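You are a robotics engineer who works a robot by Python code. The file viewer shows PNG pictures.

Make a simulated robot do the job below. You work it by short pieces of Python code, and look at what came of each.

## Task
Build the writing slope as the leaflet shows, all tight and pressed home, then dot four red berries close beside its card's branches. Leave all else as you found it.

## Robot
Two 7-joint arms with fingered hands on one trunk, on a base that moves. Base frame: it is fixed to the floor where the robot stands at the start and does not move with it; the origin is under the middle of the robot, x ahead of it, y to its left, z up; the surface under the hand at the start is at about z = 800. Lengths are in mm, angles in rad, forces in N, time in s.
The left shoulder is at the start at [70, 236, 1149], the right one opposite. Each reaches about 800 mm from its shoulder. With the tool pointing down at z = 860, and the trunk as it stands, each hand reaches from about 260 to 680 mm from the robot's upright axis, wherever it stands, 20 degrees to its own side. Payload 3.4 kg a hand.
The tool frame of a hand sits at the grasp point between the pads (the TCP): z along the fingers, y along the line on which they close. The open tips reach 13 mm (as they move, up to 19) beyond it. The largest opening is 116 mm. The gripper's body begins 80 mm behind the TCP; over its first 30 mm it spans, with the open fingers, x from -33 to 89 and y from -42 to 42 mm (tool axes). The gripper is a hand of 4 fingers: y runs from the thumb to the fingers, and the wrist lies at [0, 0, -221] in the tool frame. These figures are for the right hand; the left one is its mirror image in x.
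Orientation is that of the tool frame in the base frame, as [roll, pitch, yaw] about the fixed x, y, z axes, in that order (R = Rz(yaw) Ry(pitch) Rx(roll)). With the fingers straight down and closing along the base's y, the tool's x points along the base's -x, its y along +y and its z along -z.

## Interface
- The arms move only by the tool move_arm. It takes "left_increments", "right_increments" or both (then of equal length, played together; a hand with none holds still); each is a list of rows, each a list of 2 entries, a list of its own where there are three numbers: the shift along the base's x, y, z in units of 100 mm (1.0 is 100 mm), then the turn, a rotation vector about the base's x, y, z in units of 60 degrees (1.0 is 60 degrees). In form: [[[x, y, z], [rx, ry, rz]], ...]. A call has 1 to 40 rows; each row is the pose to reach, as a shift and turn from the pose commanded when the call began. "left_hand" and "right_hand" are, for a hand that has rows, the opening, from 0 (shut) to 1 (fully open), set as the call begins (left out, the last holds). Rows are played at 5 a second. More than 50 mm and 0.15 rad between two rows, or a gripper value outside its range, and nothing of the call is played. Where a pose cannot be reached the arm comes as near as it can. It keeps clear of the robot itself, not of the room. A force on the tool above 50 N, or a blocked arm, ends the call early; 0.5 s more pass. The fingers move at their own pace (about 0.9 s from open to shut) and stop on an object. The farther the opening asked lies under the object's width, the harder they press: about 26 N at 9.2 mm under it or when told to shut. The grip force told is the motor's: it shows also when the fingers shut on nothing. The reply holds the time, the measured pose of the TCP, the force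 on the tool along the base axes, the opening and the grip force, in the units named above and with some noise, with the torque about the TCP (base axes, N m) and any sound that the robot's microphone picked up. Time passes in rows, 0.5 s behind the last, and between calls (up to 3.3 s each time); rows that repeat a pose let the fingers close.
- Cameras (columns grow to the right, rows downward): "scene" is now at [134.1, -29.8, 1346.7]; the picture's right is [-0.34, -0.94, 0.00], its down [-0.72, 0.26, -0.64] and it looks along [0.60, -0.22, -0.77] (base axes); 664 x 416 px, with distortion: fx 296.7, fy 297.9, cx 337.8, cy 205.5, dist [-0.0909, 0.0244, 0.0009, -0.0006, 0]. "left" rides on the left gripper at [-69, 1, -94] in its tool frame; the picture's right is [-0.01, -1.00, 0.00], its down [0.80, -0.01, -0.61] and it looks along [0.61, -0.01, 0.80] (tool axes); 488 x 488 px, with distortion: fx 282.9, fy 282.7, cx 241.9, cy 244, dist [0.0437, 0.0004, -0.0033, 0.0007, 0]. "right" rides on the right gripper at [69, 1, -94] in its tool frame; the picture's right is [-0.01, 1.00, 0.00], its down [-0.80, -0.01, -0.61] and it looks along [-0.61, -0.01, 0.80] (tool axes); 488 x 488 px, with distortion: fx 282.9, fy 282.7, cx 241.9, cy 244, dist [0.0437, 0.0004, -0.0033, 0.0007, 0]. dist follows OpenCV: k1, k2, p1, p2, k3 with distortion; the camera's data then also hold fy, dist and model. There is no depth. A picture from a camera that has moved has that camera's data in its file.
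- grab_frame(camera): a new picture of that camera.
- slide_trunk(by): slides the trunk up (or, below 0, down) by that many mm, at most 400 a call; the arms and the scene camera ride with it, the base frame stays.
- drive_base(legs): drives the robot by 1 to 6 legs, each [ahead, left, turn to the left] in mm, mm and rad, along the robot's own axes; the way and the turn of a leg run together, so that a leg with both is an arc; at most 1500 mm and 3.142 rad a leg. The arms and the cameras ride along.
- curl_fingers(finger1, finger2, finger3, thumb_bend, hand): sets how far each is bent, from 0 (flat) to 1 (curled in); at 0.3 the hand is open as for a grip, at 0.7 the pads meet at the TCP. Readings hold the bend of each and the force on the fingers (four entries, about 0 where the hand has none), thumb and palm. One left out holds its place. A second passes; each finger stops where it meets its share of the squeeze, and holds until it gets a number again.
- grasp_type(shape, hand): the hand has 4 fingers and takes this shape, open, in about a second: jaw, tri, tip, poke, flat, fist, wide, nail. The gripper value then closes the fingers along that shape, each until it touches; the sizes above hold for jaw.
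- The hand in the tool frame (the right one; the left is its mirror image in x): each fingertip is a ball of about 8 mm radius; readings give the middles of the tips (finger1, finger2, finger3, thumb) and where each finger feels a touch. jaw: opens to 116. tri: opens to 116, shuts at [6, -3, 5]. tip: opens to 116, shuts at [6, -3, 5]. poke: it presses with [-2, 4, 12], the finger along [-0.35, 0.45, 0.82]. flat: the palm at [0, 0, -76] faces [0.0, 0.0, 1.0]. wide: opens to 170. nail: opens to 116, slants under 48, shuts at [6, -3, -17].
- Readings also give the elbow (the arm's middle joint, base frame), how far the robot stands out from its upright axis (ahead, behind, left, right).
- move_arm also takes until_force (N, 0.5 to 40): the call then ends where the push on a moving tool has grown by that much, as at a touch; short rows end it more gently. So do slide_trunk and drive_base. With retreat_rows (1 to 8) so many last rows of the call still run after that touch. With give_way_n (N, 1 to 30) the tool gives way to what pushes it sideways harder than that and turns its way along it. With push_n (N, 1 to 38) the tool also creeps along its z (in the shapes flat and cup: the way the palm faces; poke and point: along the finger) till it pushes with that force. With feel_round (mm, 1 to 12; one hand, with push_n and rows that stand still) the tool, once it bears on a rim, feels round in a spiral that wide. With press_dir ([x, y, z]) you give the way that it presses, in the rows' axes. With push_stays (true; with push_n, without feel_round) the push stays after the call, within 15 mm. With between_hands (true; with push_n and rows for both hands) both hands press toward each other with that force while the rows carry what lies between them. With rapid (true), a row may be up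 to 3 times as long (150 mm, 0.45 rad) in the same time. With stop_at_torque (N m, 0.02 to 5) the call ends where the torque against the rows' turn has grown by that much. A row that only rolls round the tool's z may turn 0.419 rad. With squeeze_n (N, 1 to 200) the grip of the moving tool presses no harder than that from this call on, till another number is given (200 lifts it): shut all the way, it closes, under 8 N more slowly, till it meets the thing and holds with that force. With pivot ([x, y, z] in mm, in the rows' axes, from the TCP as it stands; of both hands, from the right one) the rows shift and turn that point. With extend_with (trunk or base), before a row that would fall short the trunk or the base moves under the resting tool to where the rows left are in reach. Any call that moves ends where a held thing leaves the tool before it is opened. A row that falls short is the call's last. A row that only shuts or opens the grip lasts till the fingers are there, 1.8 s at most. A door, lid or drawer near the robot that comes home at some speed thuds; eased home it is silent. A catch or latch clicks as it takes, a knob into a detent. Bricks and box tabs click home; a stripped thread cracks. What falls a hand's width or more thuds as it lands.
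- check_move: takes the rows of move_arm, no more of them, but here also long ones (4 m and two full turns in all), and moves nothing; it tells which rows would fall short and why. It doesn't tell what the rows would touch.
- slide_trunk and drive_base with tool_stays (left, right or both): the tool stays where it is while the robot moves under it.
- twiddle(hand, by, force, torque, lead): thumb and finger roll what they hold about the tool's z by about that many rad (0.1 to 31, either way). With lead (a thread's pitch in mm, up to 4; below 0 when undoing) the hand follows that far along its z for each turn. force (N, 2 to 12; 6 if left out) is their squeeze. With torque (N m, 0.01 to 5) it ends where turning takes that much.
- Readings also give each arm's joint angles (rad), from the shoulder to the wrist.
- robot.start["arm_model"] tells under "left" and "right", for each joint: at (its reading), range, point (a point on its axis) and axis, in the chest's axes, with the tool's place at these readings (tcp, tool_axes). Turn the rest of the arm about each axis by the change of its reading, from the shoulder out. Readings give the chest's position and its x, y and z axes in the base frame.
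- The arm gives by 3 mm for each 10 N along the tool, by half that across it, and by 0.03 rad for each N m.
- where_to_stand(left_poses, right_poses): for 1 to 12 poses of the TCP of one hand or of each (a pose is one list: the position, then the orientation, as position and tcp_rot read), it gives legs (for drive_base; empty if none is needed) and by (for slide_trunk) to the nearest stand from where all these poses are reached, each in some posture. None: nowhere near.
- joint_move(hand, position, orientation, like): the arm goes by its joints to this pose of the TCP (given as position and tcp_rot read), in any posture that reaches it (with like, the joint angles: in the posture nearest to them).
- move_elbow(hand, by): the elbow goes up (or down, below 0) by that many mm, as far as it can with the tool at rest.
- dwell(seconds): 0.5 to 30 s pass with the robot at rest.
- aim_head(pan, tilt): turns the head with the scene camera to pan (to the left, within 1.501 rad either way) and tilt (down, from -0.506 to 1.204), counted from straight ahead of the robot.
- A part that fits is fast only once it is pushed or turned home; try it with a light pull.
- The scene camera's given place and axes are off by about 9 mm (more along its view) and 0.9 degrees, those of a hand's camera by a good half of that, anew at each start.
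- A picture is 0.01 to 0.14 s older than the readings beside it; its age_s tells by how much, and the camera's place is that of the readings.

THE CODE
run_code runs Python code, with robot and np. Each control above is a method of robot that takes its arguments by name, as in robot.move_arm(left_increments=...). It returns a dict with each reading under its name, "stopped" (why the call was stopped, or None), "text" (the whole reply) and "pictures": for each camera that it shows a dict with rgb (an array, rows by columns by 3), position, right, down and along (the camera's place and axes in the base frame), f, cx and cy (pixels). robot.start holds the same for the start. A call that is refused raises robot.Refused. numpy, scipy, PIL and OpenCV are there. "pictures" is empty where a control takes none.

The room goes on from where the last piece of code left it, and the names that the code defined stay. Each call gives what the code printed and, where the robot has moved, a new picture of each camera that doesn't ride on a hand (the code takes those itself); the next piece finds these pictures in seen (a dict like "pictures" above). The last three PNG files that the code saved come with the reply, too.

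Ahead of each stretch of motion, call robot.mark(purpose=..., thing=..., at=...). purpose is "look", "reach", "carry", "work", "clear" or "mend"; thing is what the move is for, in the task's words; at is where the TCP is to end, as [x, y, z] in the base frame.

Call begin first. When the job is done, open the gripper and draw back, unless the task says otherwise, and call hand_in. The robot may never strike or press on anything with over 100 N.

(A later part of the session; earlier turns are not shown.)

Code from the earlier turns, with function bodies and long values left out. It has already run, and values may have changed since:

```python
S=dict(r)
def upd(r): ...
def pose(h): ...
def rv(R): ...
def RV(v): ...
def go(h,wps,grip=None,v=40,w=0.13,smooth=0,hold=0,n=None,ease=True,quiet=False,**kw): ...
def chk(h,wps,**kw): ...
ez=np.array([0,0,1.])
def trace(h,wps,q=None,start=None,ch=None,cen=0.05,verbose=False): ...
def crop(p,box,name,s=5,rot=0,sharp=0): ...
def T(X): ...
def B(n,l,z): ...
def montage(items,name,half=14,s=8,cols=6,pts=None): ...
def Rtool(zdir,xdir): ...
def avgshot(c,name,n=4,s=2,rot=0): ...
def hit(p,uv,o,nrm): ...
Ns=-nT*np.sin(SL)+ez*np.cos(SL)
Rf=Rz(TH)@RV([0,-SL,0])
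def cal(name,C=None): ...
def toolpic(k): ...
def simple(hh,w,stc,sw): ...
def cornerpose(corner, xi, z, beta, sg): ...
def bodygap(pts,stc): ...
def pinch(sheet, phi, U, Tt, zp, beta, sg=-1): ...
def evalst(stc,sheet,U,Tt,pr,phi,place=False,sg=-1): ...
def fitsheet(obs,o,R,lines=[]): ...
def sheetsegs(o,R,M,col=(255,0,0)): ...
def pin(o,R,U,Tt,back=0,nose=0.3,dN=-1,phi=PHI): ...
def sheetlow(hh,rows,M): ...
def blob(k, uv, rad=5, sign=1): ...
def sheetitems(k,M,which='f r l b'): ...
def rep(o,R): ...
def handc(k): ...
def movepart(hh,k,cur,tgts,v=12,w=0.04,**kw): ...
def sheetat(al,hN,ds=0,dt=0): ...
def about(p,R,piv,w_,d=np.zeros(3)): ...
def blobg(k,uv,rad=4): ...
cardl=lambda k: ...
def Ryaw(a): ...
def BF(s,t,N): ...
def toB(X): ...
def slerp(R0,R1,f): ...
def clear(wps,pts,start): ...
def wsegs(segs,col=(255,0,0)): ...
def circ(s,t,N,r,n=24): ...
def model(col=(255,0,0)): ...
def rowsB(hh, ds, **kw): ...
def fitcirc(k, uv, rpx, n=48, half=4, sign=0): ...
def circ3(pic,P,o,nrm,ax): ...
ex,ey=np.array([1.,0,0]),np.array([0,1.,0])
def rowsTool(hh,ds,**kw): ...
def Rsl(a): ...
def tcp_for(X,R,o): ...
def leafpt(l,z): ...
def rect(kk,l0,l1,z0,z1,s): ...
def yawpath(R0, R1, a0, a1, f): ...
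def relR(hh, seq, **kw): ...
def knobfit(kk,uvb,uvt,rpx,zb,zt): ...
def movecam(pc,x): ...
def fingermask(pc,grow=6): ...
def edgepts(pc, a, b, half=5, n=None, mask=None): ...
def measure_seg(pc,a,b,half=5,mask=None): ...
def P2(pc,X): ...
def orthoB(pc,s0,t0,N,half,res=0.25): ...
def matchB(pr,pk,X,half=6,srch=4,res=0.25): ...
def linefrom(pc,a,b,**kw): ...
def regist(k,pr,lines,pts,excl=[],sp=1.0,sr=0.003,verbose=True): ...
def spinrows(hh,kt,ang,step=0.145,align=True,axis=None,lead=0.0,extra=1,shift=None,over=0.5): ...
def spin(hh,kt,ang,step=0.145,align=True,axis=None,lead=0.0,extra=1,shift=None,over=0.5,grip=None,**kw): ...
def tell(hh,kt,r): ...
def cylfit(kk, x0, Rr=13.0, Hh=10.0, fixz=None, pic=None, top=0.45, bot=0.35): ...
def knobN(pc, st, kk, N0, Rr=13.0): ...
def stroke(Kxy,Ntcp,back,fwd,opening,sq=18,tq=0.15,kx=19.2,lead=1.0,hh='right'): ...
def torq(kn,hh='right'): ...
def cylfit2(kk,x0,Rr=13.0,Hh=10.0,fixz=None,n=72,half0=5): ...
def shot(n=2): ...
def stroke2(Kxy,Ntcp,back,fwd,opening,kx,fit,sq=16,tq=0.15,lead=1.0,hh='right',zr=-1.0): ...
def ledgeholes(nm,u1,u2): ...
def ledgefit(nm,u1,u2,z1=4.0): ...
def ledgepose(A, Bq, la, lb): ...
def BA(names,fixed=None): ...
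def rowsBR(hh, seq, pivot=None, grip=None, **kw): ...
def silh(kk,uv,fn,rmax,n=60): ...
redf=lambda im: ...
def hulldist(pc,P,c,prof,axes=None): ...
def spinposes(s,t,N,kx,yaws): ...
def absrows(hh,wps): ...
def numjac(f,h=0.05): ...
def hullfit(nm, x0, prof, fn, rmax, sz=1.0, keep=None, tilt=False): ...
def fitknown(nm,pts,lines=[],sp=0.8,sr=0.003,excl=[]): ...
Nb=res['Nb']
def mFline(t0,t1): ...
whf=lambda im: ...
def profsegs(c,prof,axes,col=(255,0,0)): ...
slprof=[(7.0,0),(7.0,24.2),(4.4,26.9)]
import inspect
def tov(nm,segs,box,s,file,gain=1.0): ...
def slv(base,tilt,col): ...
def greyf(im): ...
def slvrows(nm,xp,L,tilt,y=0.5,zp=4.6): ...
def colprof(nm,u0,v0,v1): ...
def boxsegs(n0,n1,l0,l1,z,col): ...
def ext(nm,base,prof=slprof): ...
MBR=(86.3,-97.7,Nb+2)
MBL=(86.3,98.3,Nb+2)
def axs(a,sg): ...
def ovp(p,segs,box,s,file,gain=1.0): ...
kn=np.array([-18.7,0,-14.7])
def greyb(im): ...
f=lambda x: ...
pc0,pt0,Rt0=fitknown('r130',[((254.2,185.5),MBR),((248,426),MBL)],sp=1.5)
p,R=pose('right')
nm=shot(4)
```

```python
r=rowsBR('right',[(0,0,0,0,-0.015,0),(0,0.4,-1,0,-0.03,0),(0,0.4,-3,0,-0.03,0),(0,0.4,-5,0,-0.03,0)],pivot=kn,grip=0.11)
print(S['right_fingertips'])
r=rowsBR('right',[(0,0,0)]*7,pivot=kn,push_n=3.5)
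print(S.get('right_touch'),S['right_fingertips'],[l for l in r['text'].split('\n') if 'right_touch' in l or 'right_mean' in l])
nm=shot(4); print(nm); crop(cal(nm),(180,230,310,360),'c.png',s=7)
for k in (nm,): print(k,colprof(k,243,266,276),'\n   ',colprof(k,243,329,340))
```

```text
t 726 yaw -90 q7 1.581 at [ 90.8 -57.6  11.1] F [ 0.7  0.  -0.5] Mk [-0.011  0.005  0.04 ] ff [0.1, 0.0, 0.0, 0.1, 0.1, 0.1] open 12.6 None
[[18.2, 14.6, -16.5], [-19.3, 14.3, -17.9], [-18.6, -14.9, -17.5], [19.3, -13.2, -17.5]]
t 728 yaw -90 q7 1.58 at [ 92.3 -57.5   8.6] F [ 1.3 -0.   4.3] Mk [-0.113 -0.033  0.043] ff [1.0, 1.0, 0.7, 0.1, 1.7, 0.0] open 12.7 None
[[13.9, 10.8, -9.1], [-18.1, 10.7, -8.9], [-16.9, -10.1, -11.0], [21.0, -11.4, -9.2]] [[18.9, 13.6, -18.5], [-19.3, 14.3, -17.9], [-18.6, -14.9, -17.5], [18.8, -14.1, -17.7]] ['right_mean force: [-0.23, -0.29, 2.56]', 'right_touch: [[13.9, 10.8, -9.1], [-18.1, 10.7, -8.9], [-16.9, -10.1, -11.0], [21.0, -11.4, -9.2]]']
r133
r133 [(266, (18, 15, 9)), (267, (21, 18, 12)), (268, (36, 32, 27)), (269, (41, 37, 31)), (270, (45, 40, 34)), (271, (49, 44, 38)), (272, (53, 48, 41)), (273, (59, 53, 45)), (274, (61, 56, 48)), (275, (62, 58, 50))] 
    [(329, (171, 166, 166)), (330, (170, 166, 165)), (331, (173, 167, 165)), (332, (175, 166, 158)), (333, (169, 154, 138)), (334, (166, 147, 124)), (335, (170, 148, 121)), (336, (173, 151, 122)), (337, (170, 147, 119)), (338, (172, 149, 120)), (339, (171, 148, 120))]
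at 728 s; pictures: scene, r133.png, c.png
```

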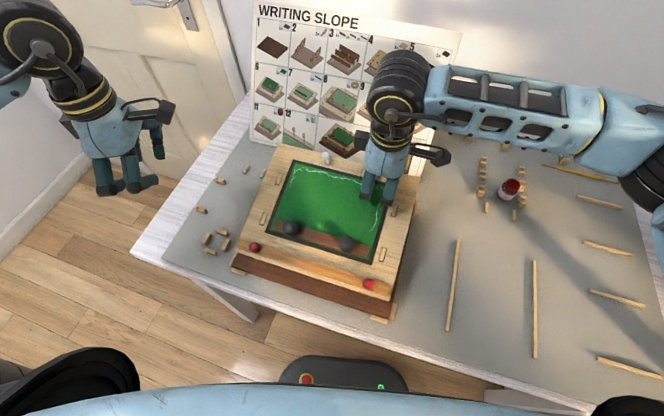

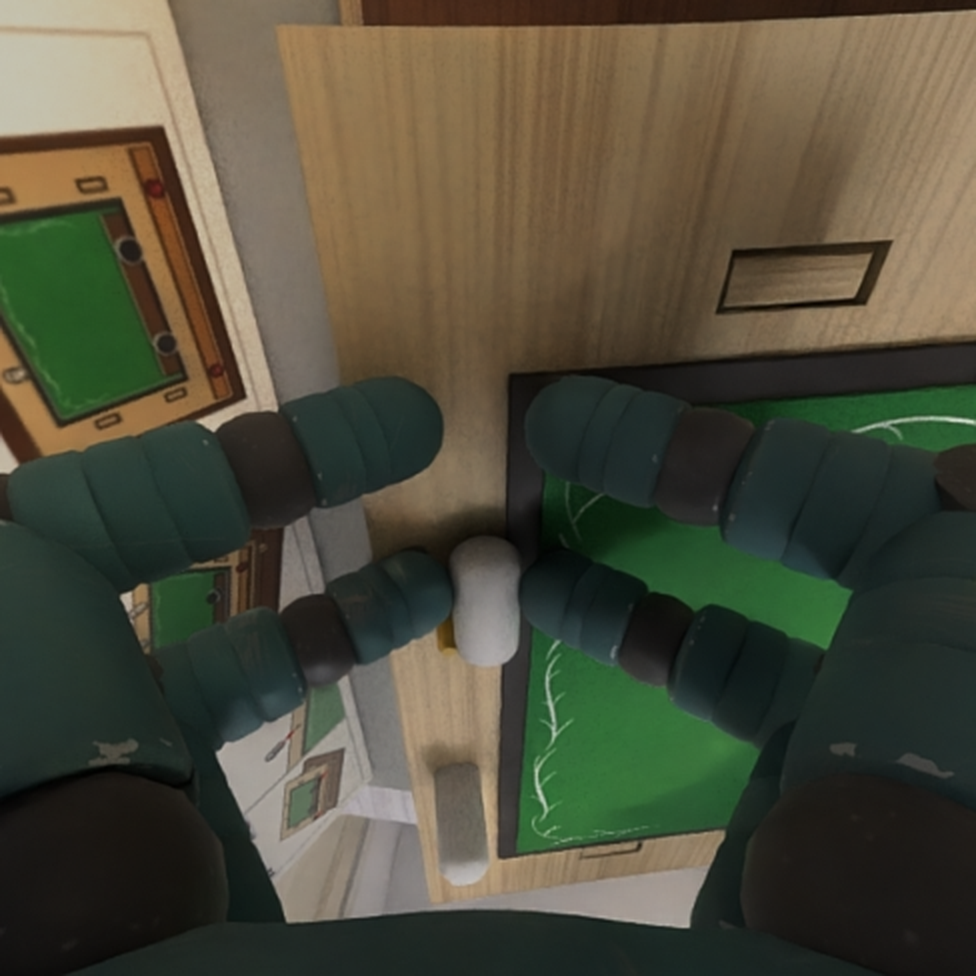

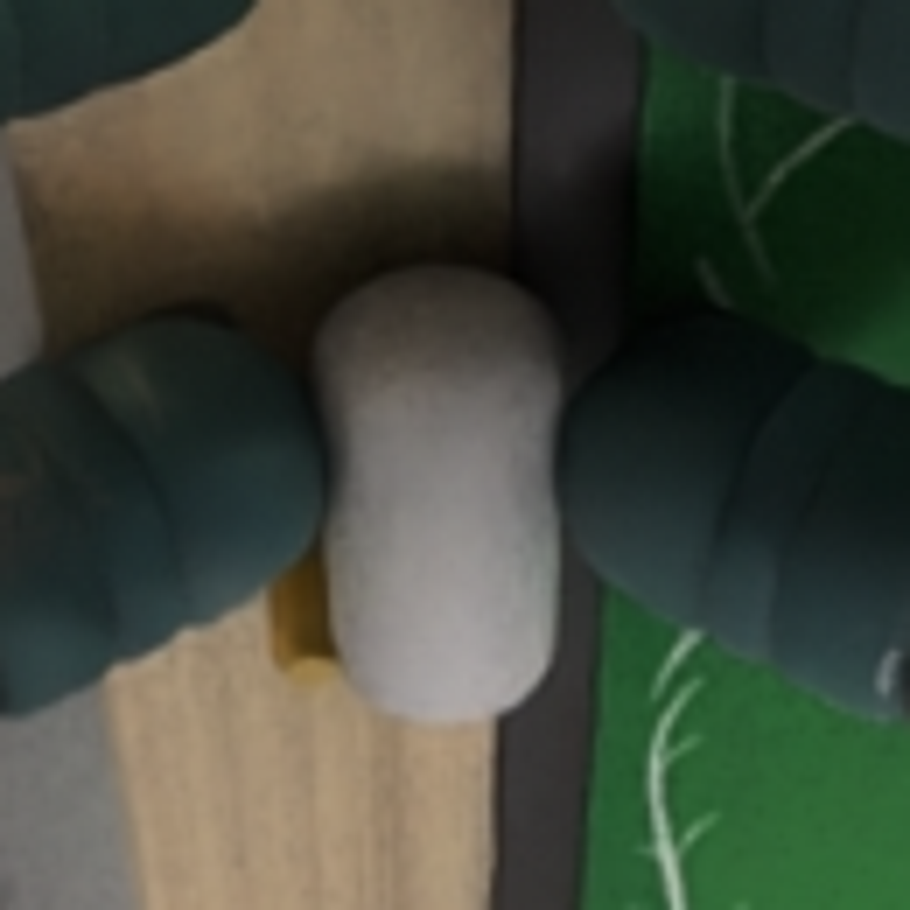

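```python
r=rowsBR('right',[(0,0,0)]*5,pivot=kn,grip=0.0,squeeze_n=7,push_n=3.5)
print(S.get('right_touch'),S['right_fingertips'])
nm0=shot(4)
r=rowsTool('right',[(0,0,-2),(0,0,-4.5),(0,0,-7.5),(0,0,-7.5)])
print(S.get('right_touch'),S['right_fingertips'])
nm=shot(4); print(nm0,nm); crop(cal(nm0),(180,230,310,360),'c.png',s=7);crop(cal(nm),(180,230,310,360),'c2.png',s=7)
for k in (nm0,nm): print(k,colprof(k,243,264,272),'\n   ',colprof(k,243,327,336))
```

```text
t 729 yaw -90 q7 1.581 at [ 92.4 -57.5   8.2] F [ 0.4 -0.1  2.2] Mk [-0.053  0.001 -0.   ] ff [0.1, 6.8, 7.3, 0.0, 0.0, 0.0] open 1.7 None
[None, [-18.2, 7.2, -15.9], [-18.8, -5.9, -16.4], None] [[19.1, 5.9, -19.2], [-19.5, 12.2, -17.6], [-18.4, -12.4, -18.7], [19.6, -6.6, -18.3]]
right p [478.6, 322.7, 911.7] rot [-3.005, 0.003, -1.342] F [0.1, 0.0, 0.0] M [-0.03, -0.01, 0.01] open 1.8 grip 7.2 
   ff [0.0, 6.4, 6.0, 0.1, 0.1, 0.0] q [1.545, 0.419, -1.595, 1.77, -1.74, 1.539, 1.581] elb [488.8, 10.2, 1143.7]
  > right_touch: [-, [-19.4, 7.0, -16.5], [-18.6, -5.2, -16.4], -]
  > right joints allow a turn about the tool's z of: [1.396, -4.538]
   T [538.7 207.2 911.7] F(T) [ 0.1 -0.   0. ] M(T) [-0.03 -0.    0.01]
[None, [-19.4, 7.0, -16.5], [-18.6, -5.2, -16.4], None] [[19.1, 5.9, -19.2], [-19.5, 12.2, -17.6], [-18.4, -12.4, -18.7], [19.6, -6.6, -18.3]]
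r134 r135
r134 [(264, (22, 18, 10)), (265, (20, 16, 9)), (266, (19, 14, 9)), (267, (15, 11, 6)), (268, (22, 18, 14)), (269, (32, 28, 24)), (270, (35, 31, 27)), (271, (40, 36, 31))] 
    [(327, (157, 155, 154)), (328, (159, 156, 156)), (329, (160, 158, 158)), (330, (160, 157, 157)), (331, (162, 160, 159)), (332, (166, 161, 159)), (333, (167, 159, 151)), (334, (155, 141, 125)), (335, (158, 140, 117))]
r135 [(264, (44, 37, 26)), (265, (44, 37, 26)), (266, (43, 36, 25)), (267, (46, 39, 30)), (268, (49, 43, 34)), (269, (49, 45, 35)), (270, (51, 47, 38)), (271, (53, 48, 39))] 
    [(327, (162, 159, 158)), (328, (163, 160, 159)), (329, (164, 161, 160)), (330, (164, 159, 158)), (331, (167, 162, 158)), (332, (167, 158, 148)), (333, (165, 150, 132)), (334, (164, 146, 121)), (335, (167, 146, 118))]
at 730 s; pictures: scene, r135.png, c.png, c2.png
```

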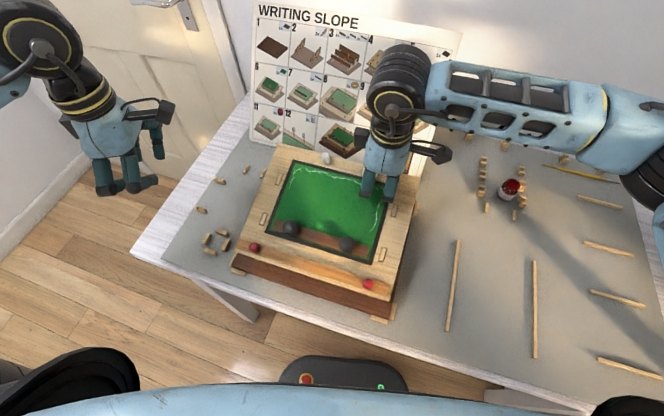

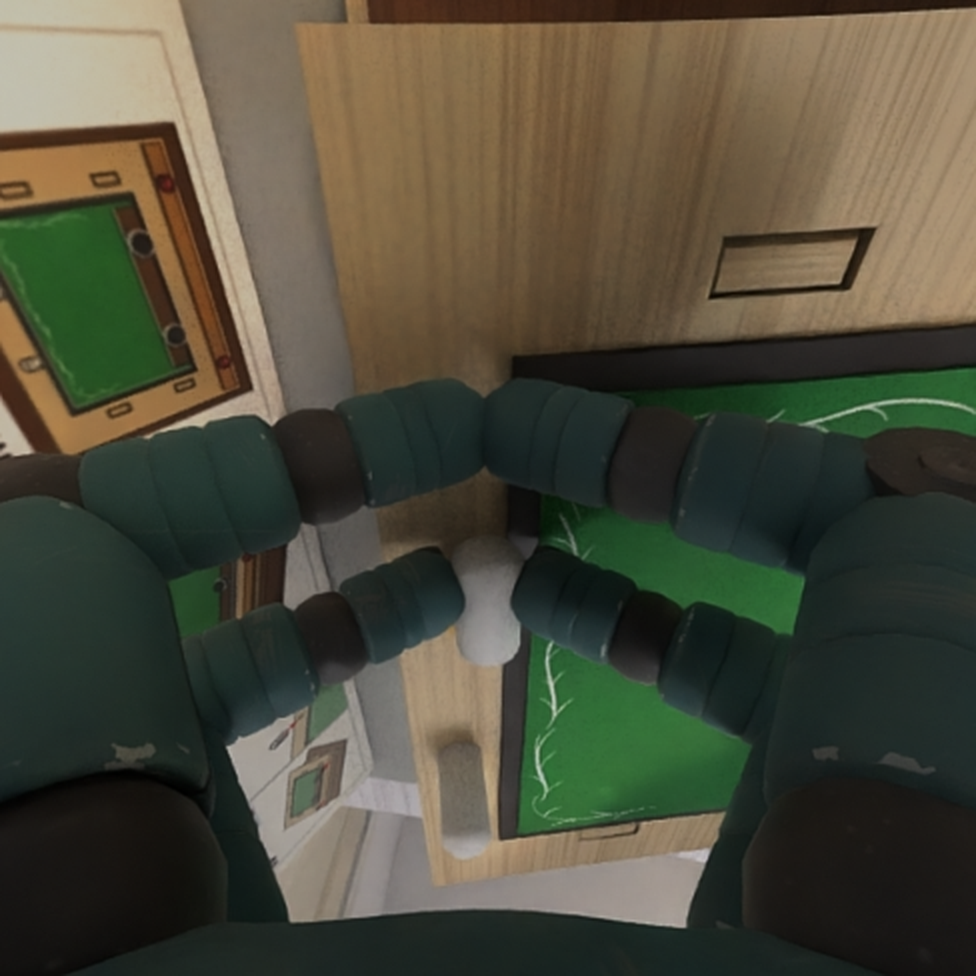

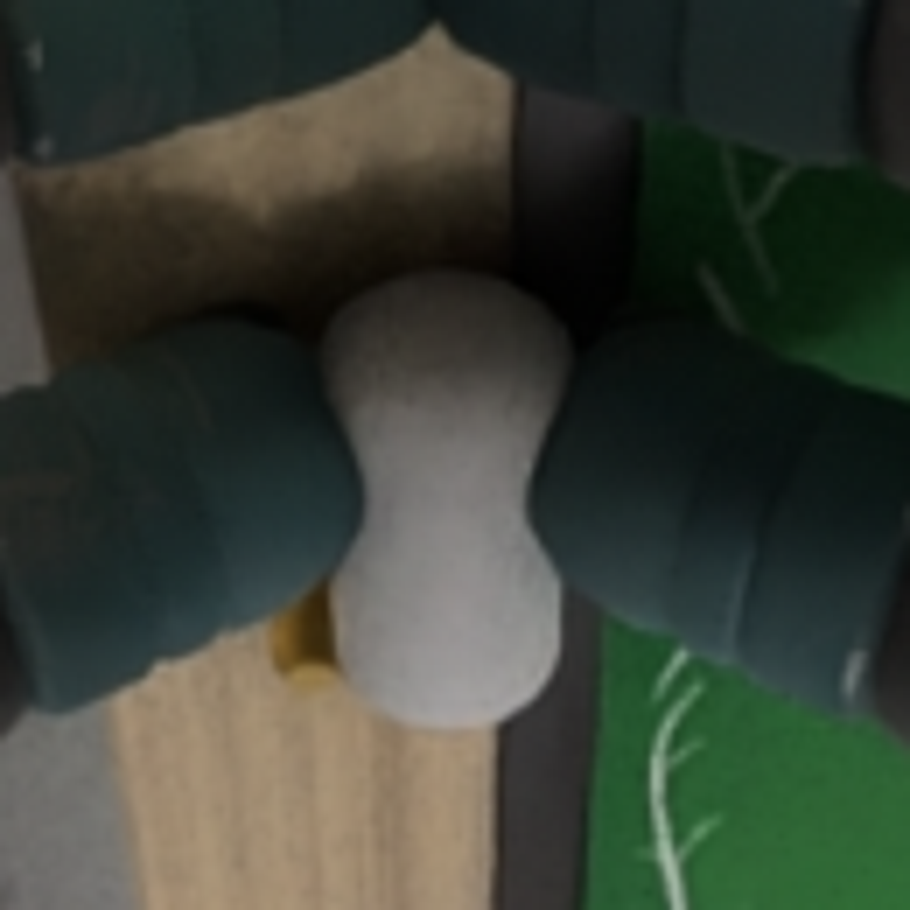

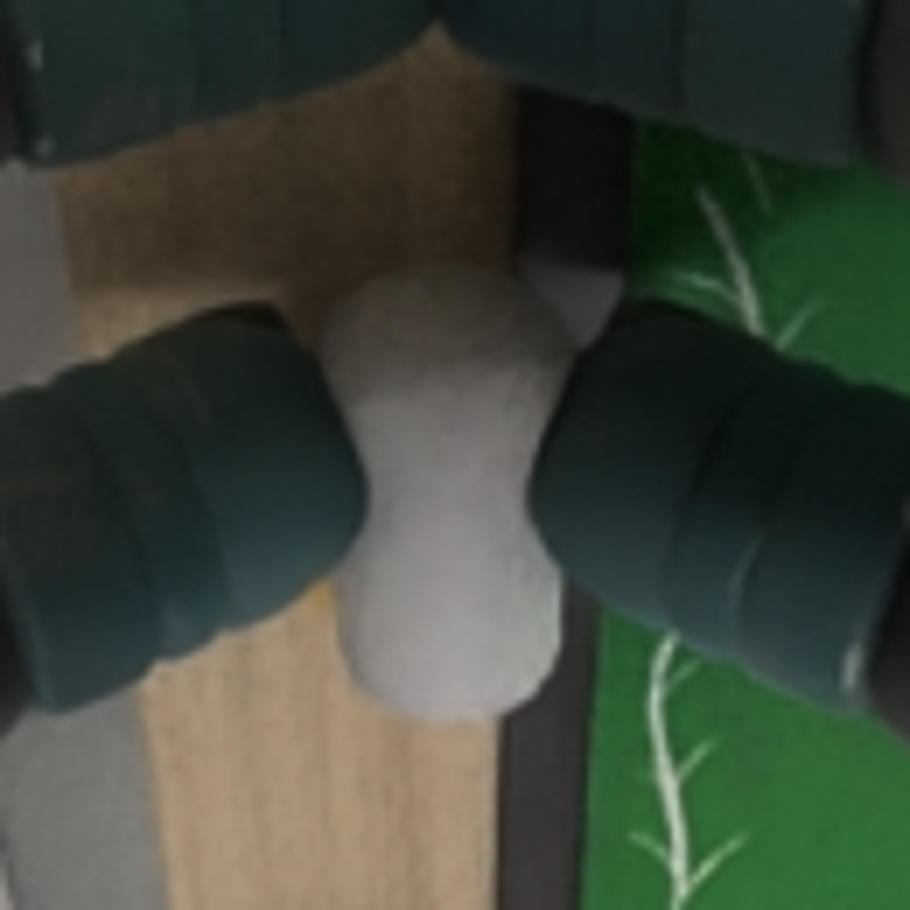

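```python
r=upd(robot.dwell(seconds=1.5)); print(S['right_touch'],S['right_finger forces'])
nm=shot(5)
print(nm,colprof(nm,243,264,272),'\n   ',colprof(nm,243,327,336))
montage([('r134',(255.0,186.5),'BR'),('r134',(249.3,429.3),'BL'),('r134',(224.5,326.5),'pin'),(nm,(256.5,177.5),'BR'),(nm,(250,418.7),'BL'),(nm,(244,325),'base')],'m.png',half=12,s=14,cols=3)
```

```text
[None, [-18.7, 7.4, -15.7], [-18.5, -5.6, -15.7], None] [0.0, 6.5, 6.2, 0.0, 0.1, 0.0]
r136 [(264, (49, 41, 30)), (265, (49, 41, 30)), (266, (46, 39, 29)), (267, (50, 44, 34)), (268, (50, 45, 36)), (269, (49, 44, 36)), (270, (51, 47, 39)), (271, (52, 48, 39))] 
    [(327, (163, 160, 159)), (328, (164, 161, 160)), (329, (164, 161, 160)), (330, (164, 160, 159)), (331, (167, 162, 158)), (332, (167, 158, 149)), (333, (165, 150, 133)), (334, (165, 146, 123)), (335, (167, 145, 119))]
at 732 s; pictures: scene, r136.png, m.png
```

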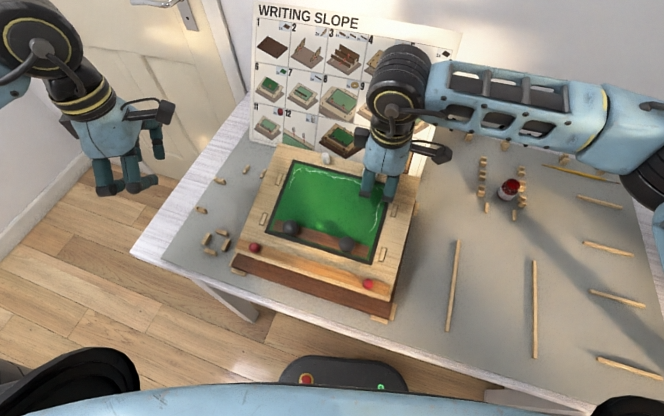

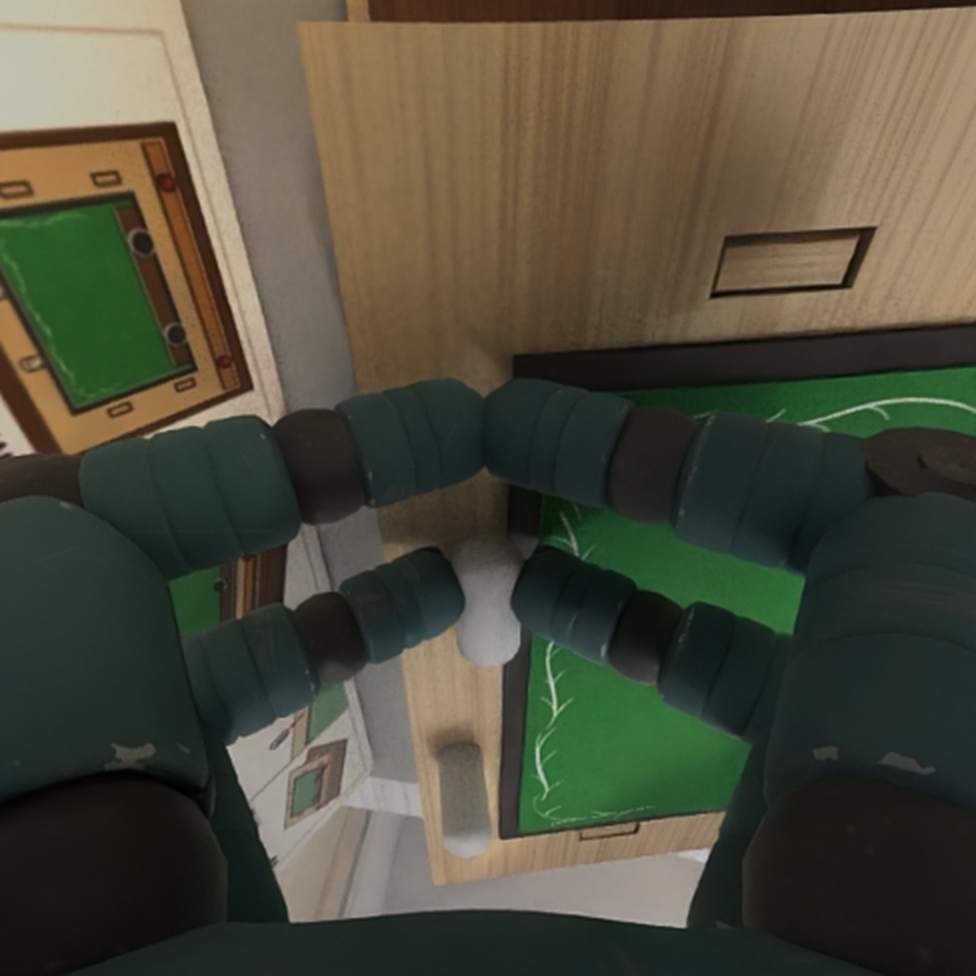

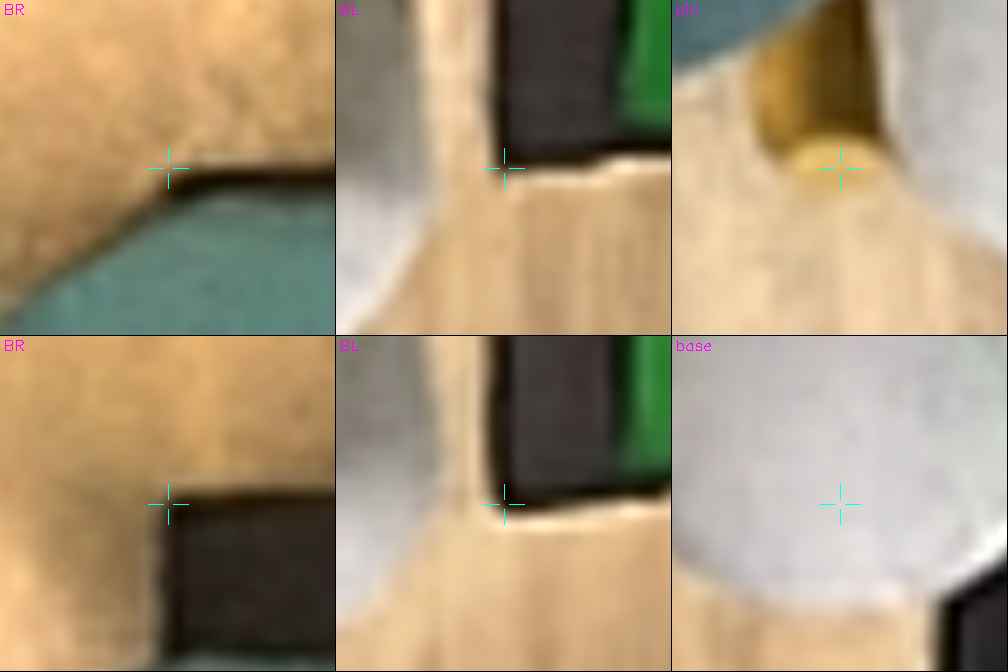

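```python
pc0,pt0,Rt0=fitknown('r134',[((255.0,186.7),MBR),((248.8,429.3),MBL)],sp=1.5)
print('pin tip',toB(hit(pc0,(224.5,326.5),BF(0,0,Nb+7),Ns)).round(1))
def exth(pc,c,axes):
    X=np.concatenate([np.array(q[1]) for q in profsegs(c,slprof,axes)]); uv=P2(pc,X); return np.array([uv[:,1].min(),uv[:,1].max()])
for t_ in (-38.5,-38,-37.5,-37): print(t_,exth(pc0,BF(91,t_,Nb+7),axs(0,1)).round(1),(Rt0.T@(BF(91,t_,Nb+7)-pt0)).round(1))
print('axis in tool',(Rt0.T@Rf[:,1]).round(3))
tp=toolpic('r136')
for z in (-13.2,-13.7,-14.2,-14.7):
    for x in (-37,-37.5,-38): print(x,z,exth(tp,np.array([x,0.6,z]),(ey,ez,ex)).round(1),end=' | ')
    print()
ks=np.array([-37.4,0.7,-14.0])
Rh=Rtool(Rf[:,1],Ns); p0,R0=pose('right')
X0=p0+R0@ks; Xh=BF(99.4,-34.8,Nb+7+24)
wps=[(p0+Ns*10,R0)]
for f_ in np.linspace(0.1,1,10):
    Rk=slerp(R0,Rh,f_); X=X0+Ns*10+(Xh-X0-Ns*10)*min(1,f_*1.5); wps.append((tcp_for(X,Rk,ks),Rk))
r=chk('right',wps,v=20,w=0.12)
if 'every row' in r['text']:
    robot.mark(purpose='carry',thing='second white sleeve onto the right back pin',at=[float(v) for v in tcp_for(BF(99.4,-34.8,Nb),Rh,ks)])
    r=go('right',wps,v=20,w=0.12,hold=2)
    nm=shot(5); print(nm); crop(cal(nm),(180,250,310,380),'c.png',s=7)
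```

```text
r134 moved [-0.8  3.4  0.6] [0.    0.    0.002] res [-0.   0.   0.1 -0. ] []
pin tip [ 99.1 -33.8   8.9]
-38.5 [264.7 331.8] [-36.1   0.  -14.5]
-38 [265.6 332.5] [-36.6   0.  -14.5]
-37.5 [266.6 333.3] [-37.1   0.  -14.5]
-37 [267.6 334. ] [-37.6   0.  -14.5]
axis in tool [-1.    -0.003  0.006]
-37 -13.2 [264.  330.4] | -37.5 -13.2 [265.  331.1] | -38 -13.2 [265.9 331.8] | 
-37 -13.7 [264.9 331.4] | -37.5 -13.7 [265.8 332.2] | -38 -13.7 [266.8 332.9] | 
-37 -14.2 [265.7 332.5] | -37.5 -14.2 [266.7 333.2] | -38 -14.2 [267.6 333.9] | 
-37 -14.7 [266.6 333.5] | -37.5 -14.7 [267.5 334.2] | -38 -14.7 [268.5 335. ] | 
27 rows: every row is in reach
right fingertips at the last pose, as now bent (base frame): [[462.0, 356.0, 1001.0], [477.0, 360.0, 966.0], [454.0, 355.0, 960.0], [450.0, 354.0, 998.0]]
right p [457.4, 373.2, 982.1] rot [1.573, -1.312, -2.918] F [0.2, 0.3, -0.3] M [0.0, 0.03, 0.02] open 0.0 grip 6.6 
   ff [0.0, 0.0, 0.0, 0.1, 0.0, 0.1] q [0.73, 0.869, -1.122, 1.918, -0.449, 0.403, 2.763] elb [427.3, -138.1, 1008.7]
  > left_mean force: [-0.09, 0.22, 0.15]
  > right_mean force: [-0.2, -0.1, 0.0]
  > right joints allow a turn about the tool's z of: [1.396, -6.283]
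r137
at 738 s; pictures: scene, r137.png, c.png
```

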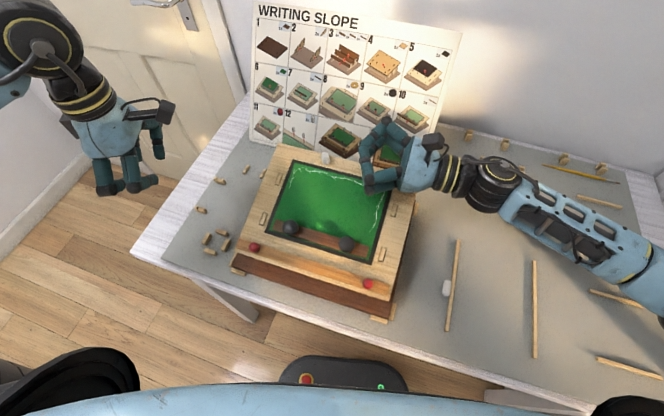

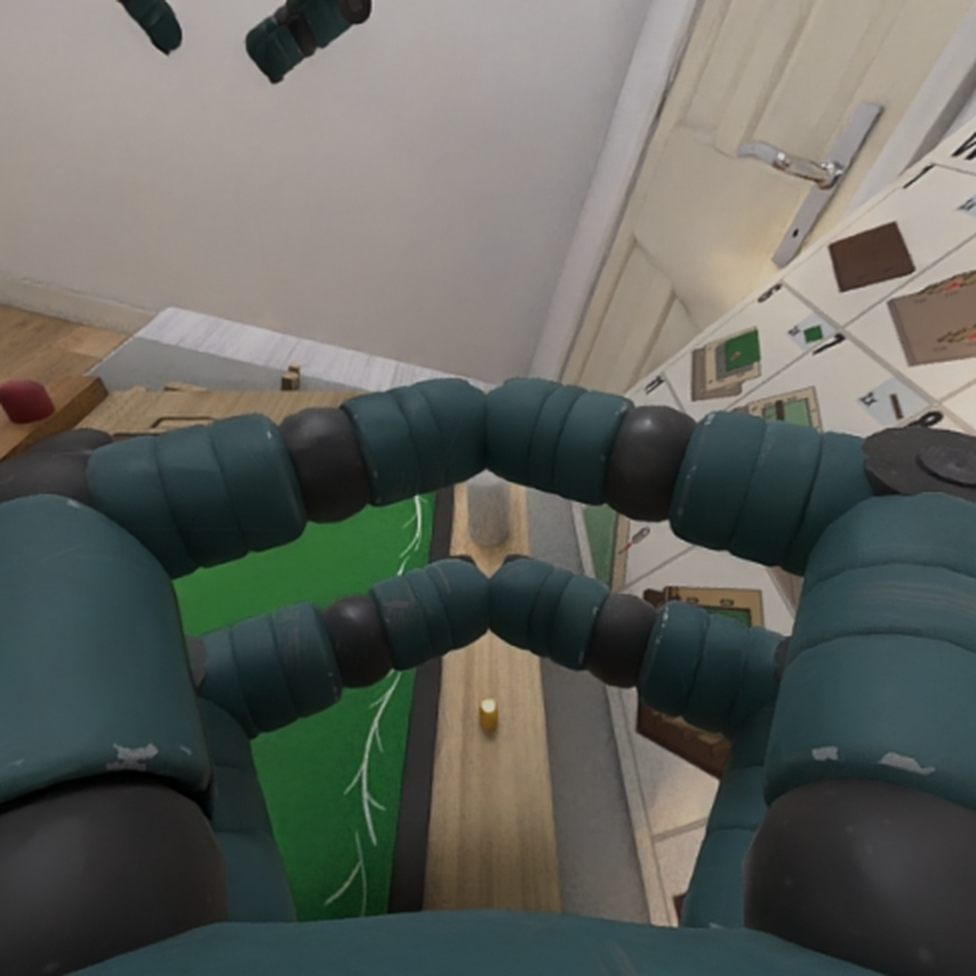

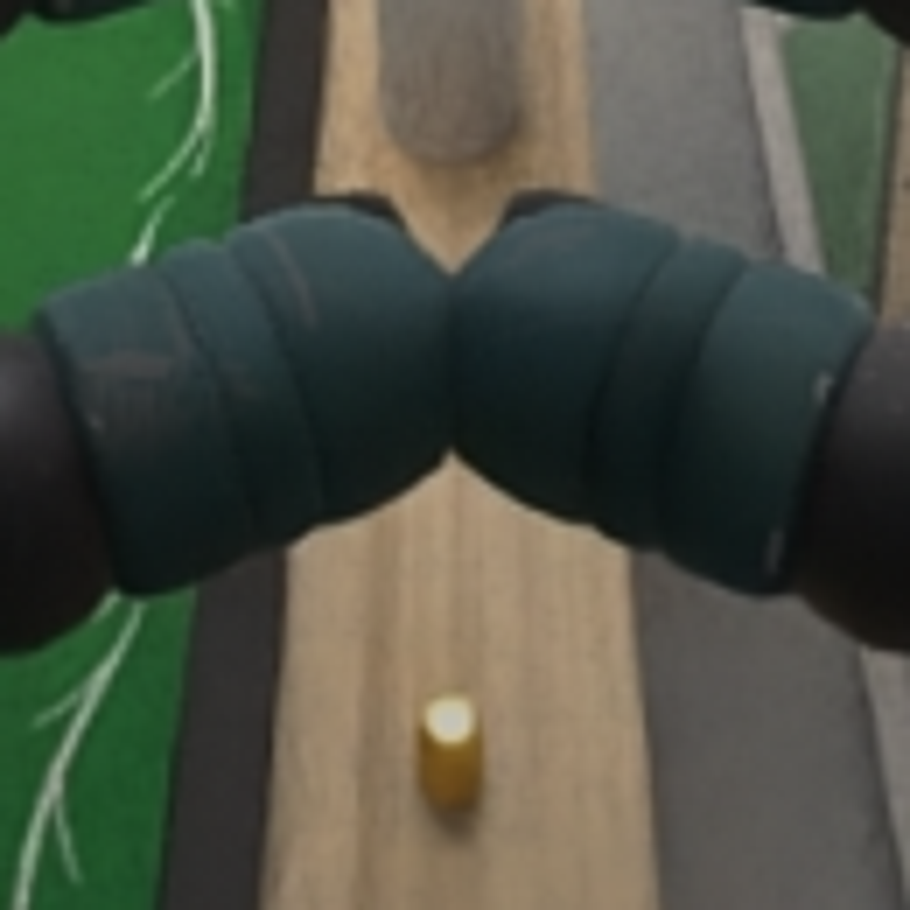

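```python
avgshot('scene','s71',n=10); pcs=cal('s71')
crop(pcs,(416,258,476,318),'c.png',s=15,sharp=0.5)
for uv in ((447,281.5),(445.3,294.5)): print(T(hit(pcs,uv,B(0,0,816),ez)).round(1))
for uv in ((458.3,241),(447.5,331)): print('batten',T(hit(pcs,uv,B(0,0,816),ez)).round(1))
print('base plate corner',T(hit(pcs,(390,318),B(0,0,815),ez)).round(1))
tp=toolpic('r124'); print(P2(tp,np.array([[-18.7,-19,4.2],[-18.7,19,4.2],[18.9,-18.8,5.5],[18.9,18.8,5.5]])))
montage([('r124',tuple(u),str(i)) for i,u in enumerate(P2(tp,np.array([[-18.7,-19,4.2],[-18.7,19,4.2],[18.9,-18.8,5.5],[18.9,18.8,5.5]])))],'m.png',half=30,s=7,cols=2)
```

```text
[425.4  44.5 816. ]
[400.6  44.3 816. ]
batten [514.   33.3 816. ]
batten [339.6  31.9 816. ]
base plate corner [332.1 130.  815. ]
[[199.886 259.343]
 [284.917 258.807]
 [190.644 179.556]
 [292.826 178.75 ]]
at 738 s; pictures: s71.png, c.png, m.png
```

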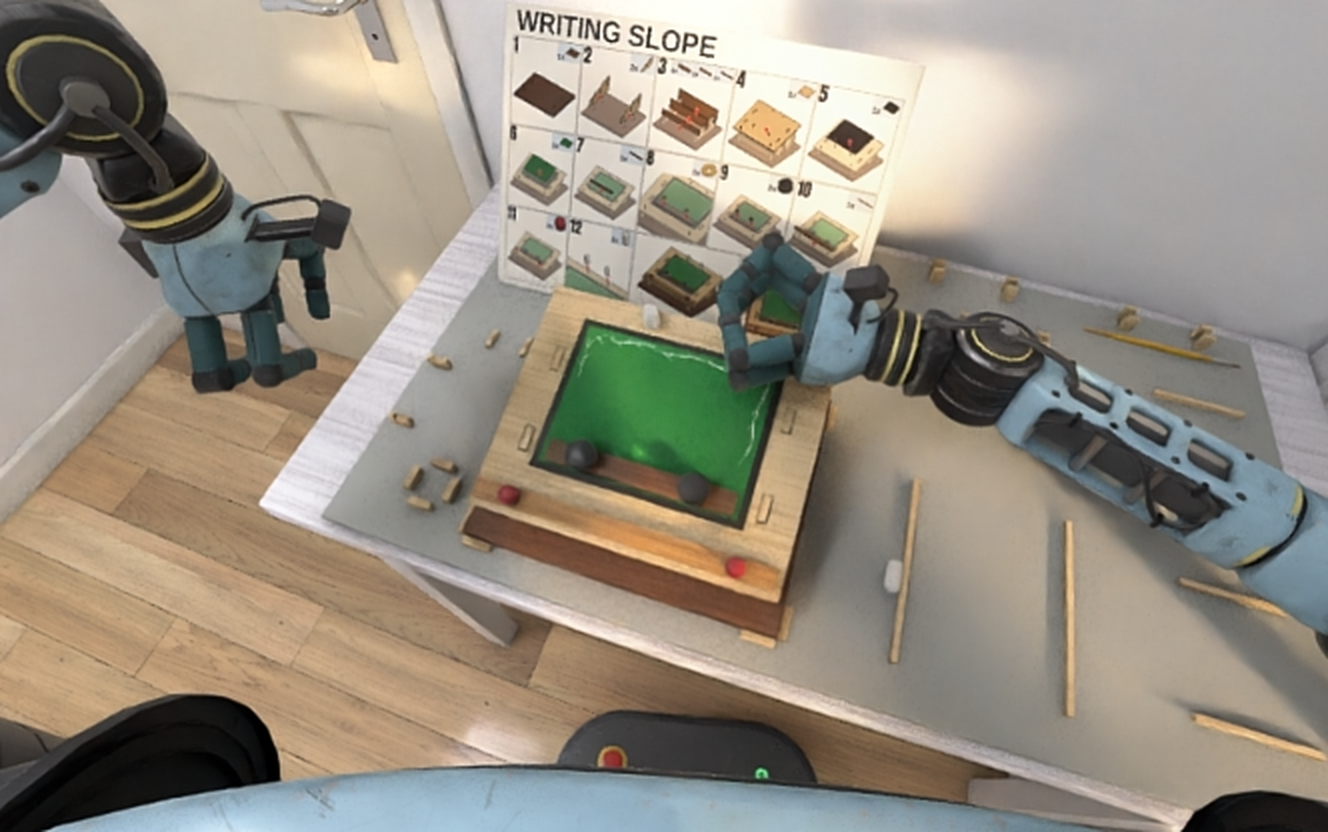

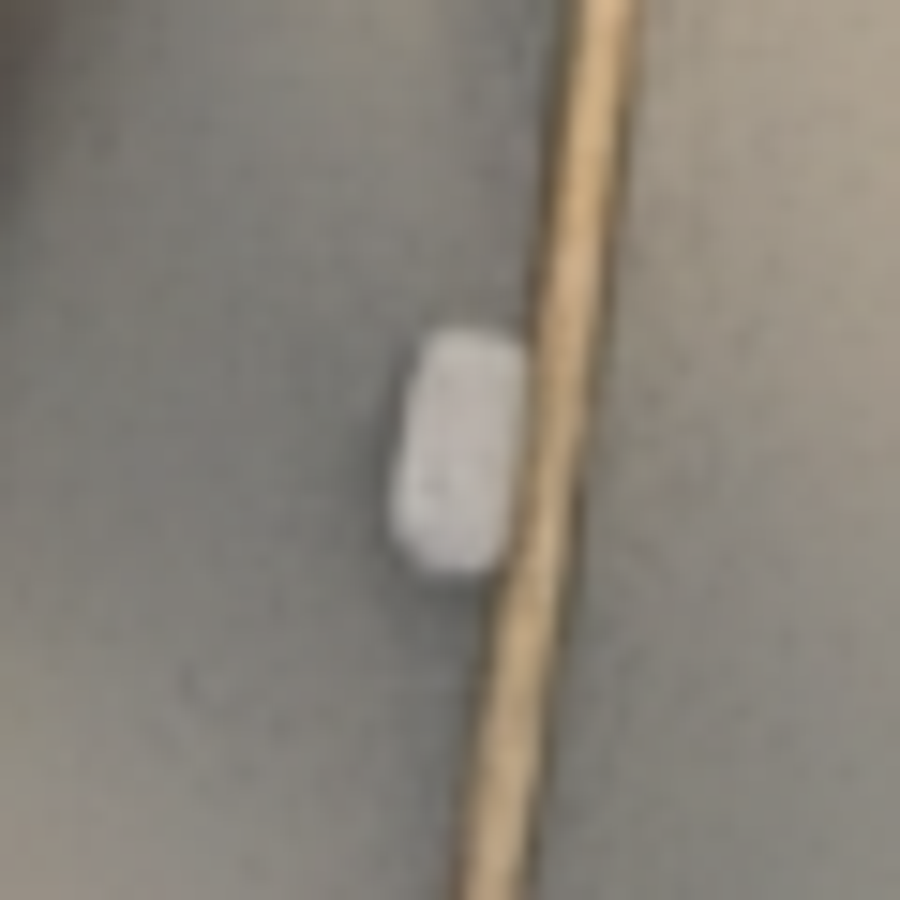

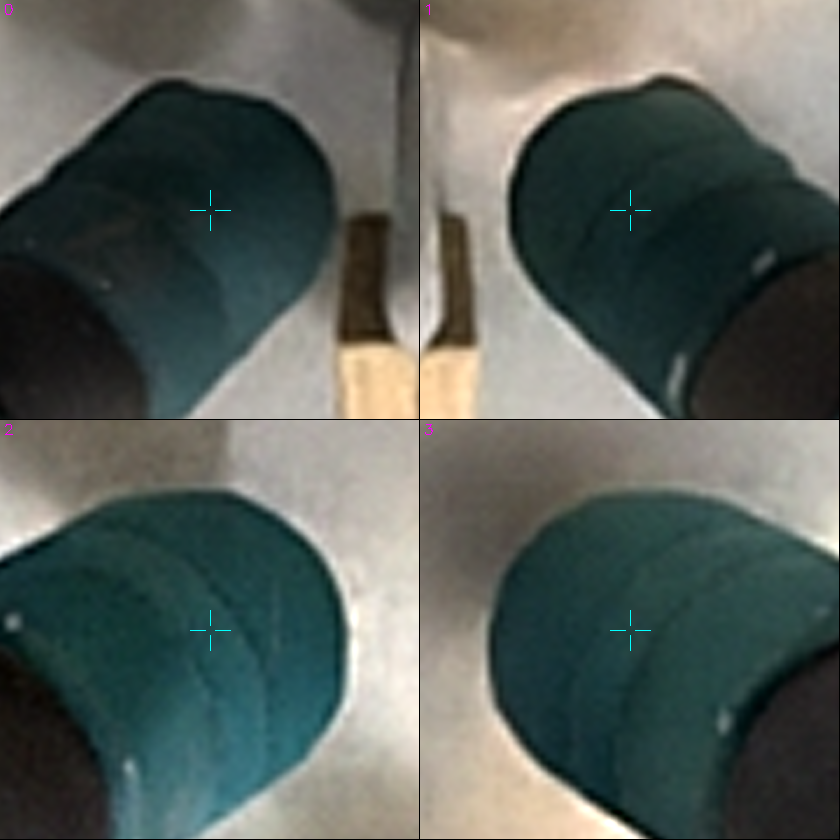

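```python
p0,R0=pose('right')
def Rtilt(az,tl):  # vertical yaw az, then fingers tipped forward (along az) by tl degrees
    R=Ryaw(az); return R@RV(np.array([0,np.radians(tl),0]))
print(T(Rtilt(55,72)[:,2]).round(2),T(Rtilt(55,72)[:,0]).round(2))
Xs=B(413,44.5,816); Xd=B(555,-5,816)
kr=np.array([-18.7,0,-17.0]); kf=np.array([18.9,0,-17.0]); ktip=np.array([-18.7,0,4.2])
opts={}
Ra=Ryaw(90); Rb=Ryaw(145)
opts['A']=[(B(500,150,1000),slerp(R0,Ra,0.4)),(tcp_for(Xs+ez*70,Ra,kf),Ra),(tcp_for(Xs,Ra,kf),Ra),(tcp_for(Xd,Rb,kf),Rb)]
Ra=Ryaw(-90); Rb=Ryaw(-35)
Rm=Rtilt(20,40)
opts['B']=[(B(510,180,1010),Rm),(B(450,80,960),Ryaw(-45)),(tcp_for(Xs+ez*70,Ra,kf),Ra),(tcp_for(Xs,Ra,kf),Ra),(tcp_for(Xd,Rb,kf),Rb)]
Rt_=Rtilt(55,72)
for k,w in opts.items():
    print(k); q=None; st=(p0,R0)
    w=w+[(tcp_for(Xd+ez*50,w[-1][1],kf),w[-1][1]),(tcp_for(Xd+ez*50,Rtilt(55,30),ktip),Rtilt(55,30)),(tcp_for(Xd,Rt_,ktip),Rt_),(tcp_for(Xd+ez*60,Rtilt(20,-18),ktip),Rtilt(20,-18)),(tcp_for(BF(99,-35,20),Ryaw(0),ktip),Ryaw(0))]
    for wp in w:
        q,worst,el=trace('right',[wp],q=q,start=st); st=wp; print('  ',np.round(q,2),np.round(worst,2),T(el).round())
    r=robot.check_move(right_increments=absrows('right',w) if False else [[list((p-p0)/100),list(rv(R@R0.T)/(np.pi/3))] for p,R in w]); print(r['text'])
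```

```text
[ 0.55  0.78 -0.31] [0.18 0.25 0.95]
A
   [ 2.75  0.97 -2.57  2.4  -0.1   0.27  3.  ] [262.34   0.  ] [ 339. -264. 1295.]
   [ 2.81 -0.24 -2.57  2.51  0.8   0.24  2.85] [367.51   0.  ] [ 292.   30. 1390.]
   [ 2.44  0.02 -2.57  2.51  1.11 -0.14  2.38] [270.63   0.  ] [ 394.  -19. 1343.]
   [ 2.54  0.19 -2.57  2.26 -0.3   0.28  2.48] [522.03   0.  ] [ 383.  -69. 1360.]
   [ 2.21  0.79 -2.57  1.93 -1.3   0.92  3.  ] [425.39   0.  ] [ 420. -211. 1252.]
   [ 1.94  1.44 -2.24  2.24 -1.77  0.78  3.  ] [541.17   0.  ] [ 324. -321. 1154.]
   [ 1.31  1.53 -2.21  2.04  1.03  0.45  1.58] [526.1   0. ] [ 294. -332. 1125.]
   [ 1.42  0.84 -1.56  1.58  1.65 -1.72  2.2 ] [0.11 0.26] [ 443. -207. 1119.]
   [ 1.67  0.23 -1.67  1.4   1.68 -1.51  2.96] [0.03 0.04] [ 478.  -45. 1174.]
right hand would fall short: row 1, 2, 3, 4, 5, 6, 7 (row 1: joint 3, 7 at its end (1 is at the shoulder); short by 27.0 mm and 0.14 rad; another posture of the arm reaches the last pose; with extend_with the robot looks for a place from which the rows are in reach)
right fingertips at the last pose, as now bent (base frame): [[510.0, 367.0, 954.0], [473.0, 357.0, 956.0], [471.0, 370.0, 956.0], [508.0, 378.0, 954.0]]
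B
   [ 0.91  0.41 -0.93  2.39  0.53 -2.01  2.7 ] [20.64  0.  ] [ 436. -111. 1004.]
   [ 0.74  0.06 -0.5   2.51  0.67 -2.01  3.  ] [585.68   0.  ] [403. -30. 964.]
   [-0.14 -0.4  -0.27  2.44 -0.84 -2.01  2.97] [619.79   0.  ] [173.  36. 900.]
   [-0.32 -0.4  -0.19  2.33 -0.61 -2.01  3.  ] [120.35   0.  ] [131.  24. 904.]
   [ 0.19 -0.36  0.21  1.97 -0.44 -2.01  2.04] [60.61  0.  ] [260.  33. 902.]
   [ 0.32 -0.4   0.26  2.05 -0.65 -2.01  1.88] [115.28   0.  ] [287.  49. 917.]
   [-0.    0.6   0.07  2.24  0.92 -1.64  1.27] [104.93   0.  ] [ 268. -220.  926.]
   [-0.49  0.31  0.35  2.04  1.56 -0.96  0.32] [0.01 0.25] [ 131. -185.  910.]
   [ 1.13  0.8  -1.16  1.58  1.45 -1.91  2.19] [0.03 0.08] [ 435. -202. 1070.]
   [ 1.6   0.23 -1.58  1.4   1.6  -1.57  2.96] [0.03 0.04] [ 479.  -45. 1158.]
right hand would fall short: row 1, 2, 3, 4, 5, 6 (row 1: joint 4 at its end (1 is at the shoulder); short by 35.0 mm and 0.611 rad; another posture of the arm reaches the last pose; with extend_with the robot looks for a place from which the rows are in reach)
right fingertips at the last pose, as now bent (base frame): [[510.0, 367.0, 954.0], [473.0, 357.0, 956.0], [471.0, 370.0, 956.0], [508.0, 378.0, 954.0]]
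at 738 s; pictures: scene
```

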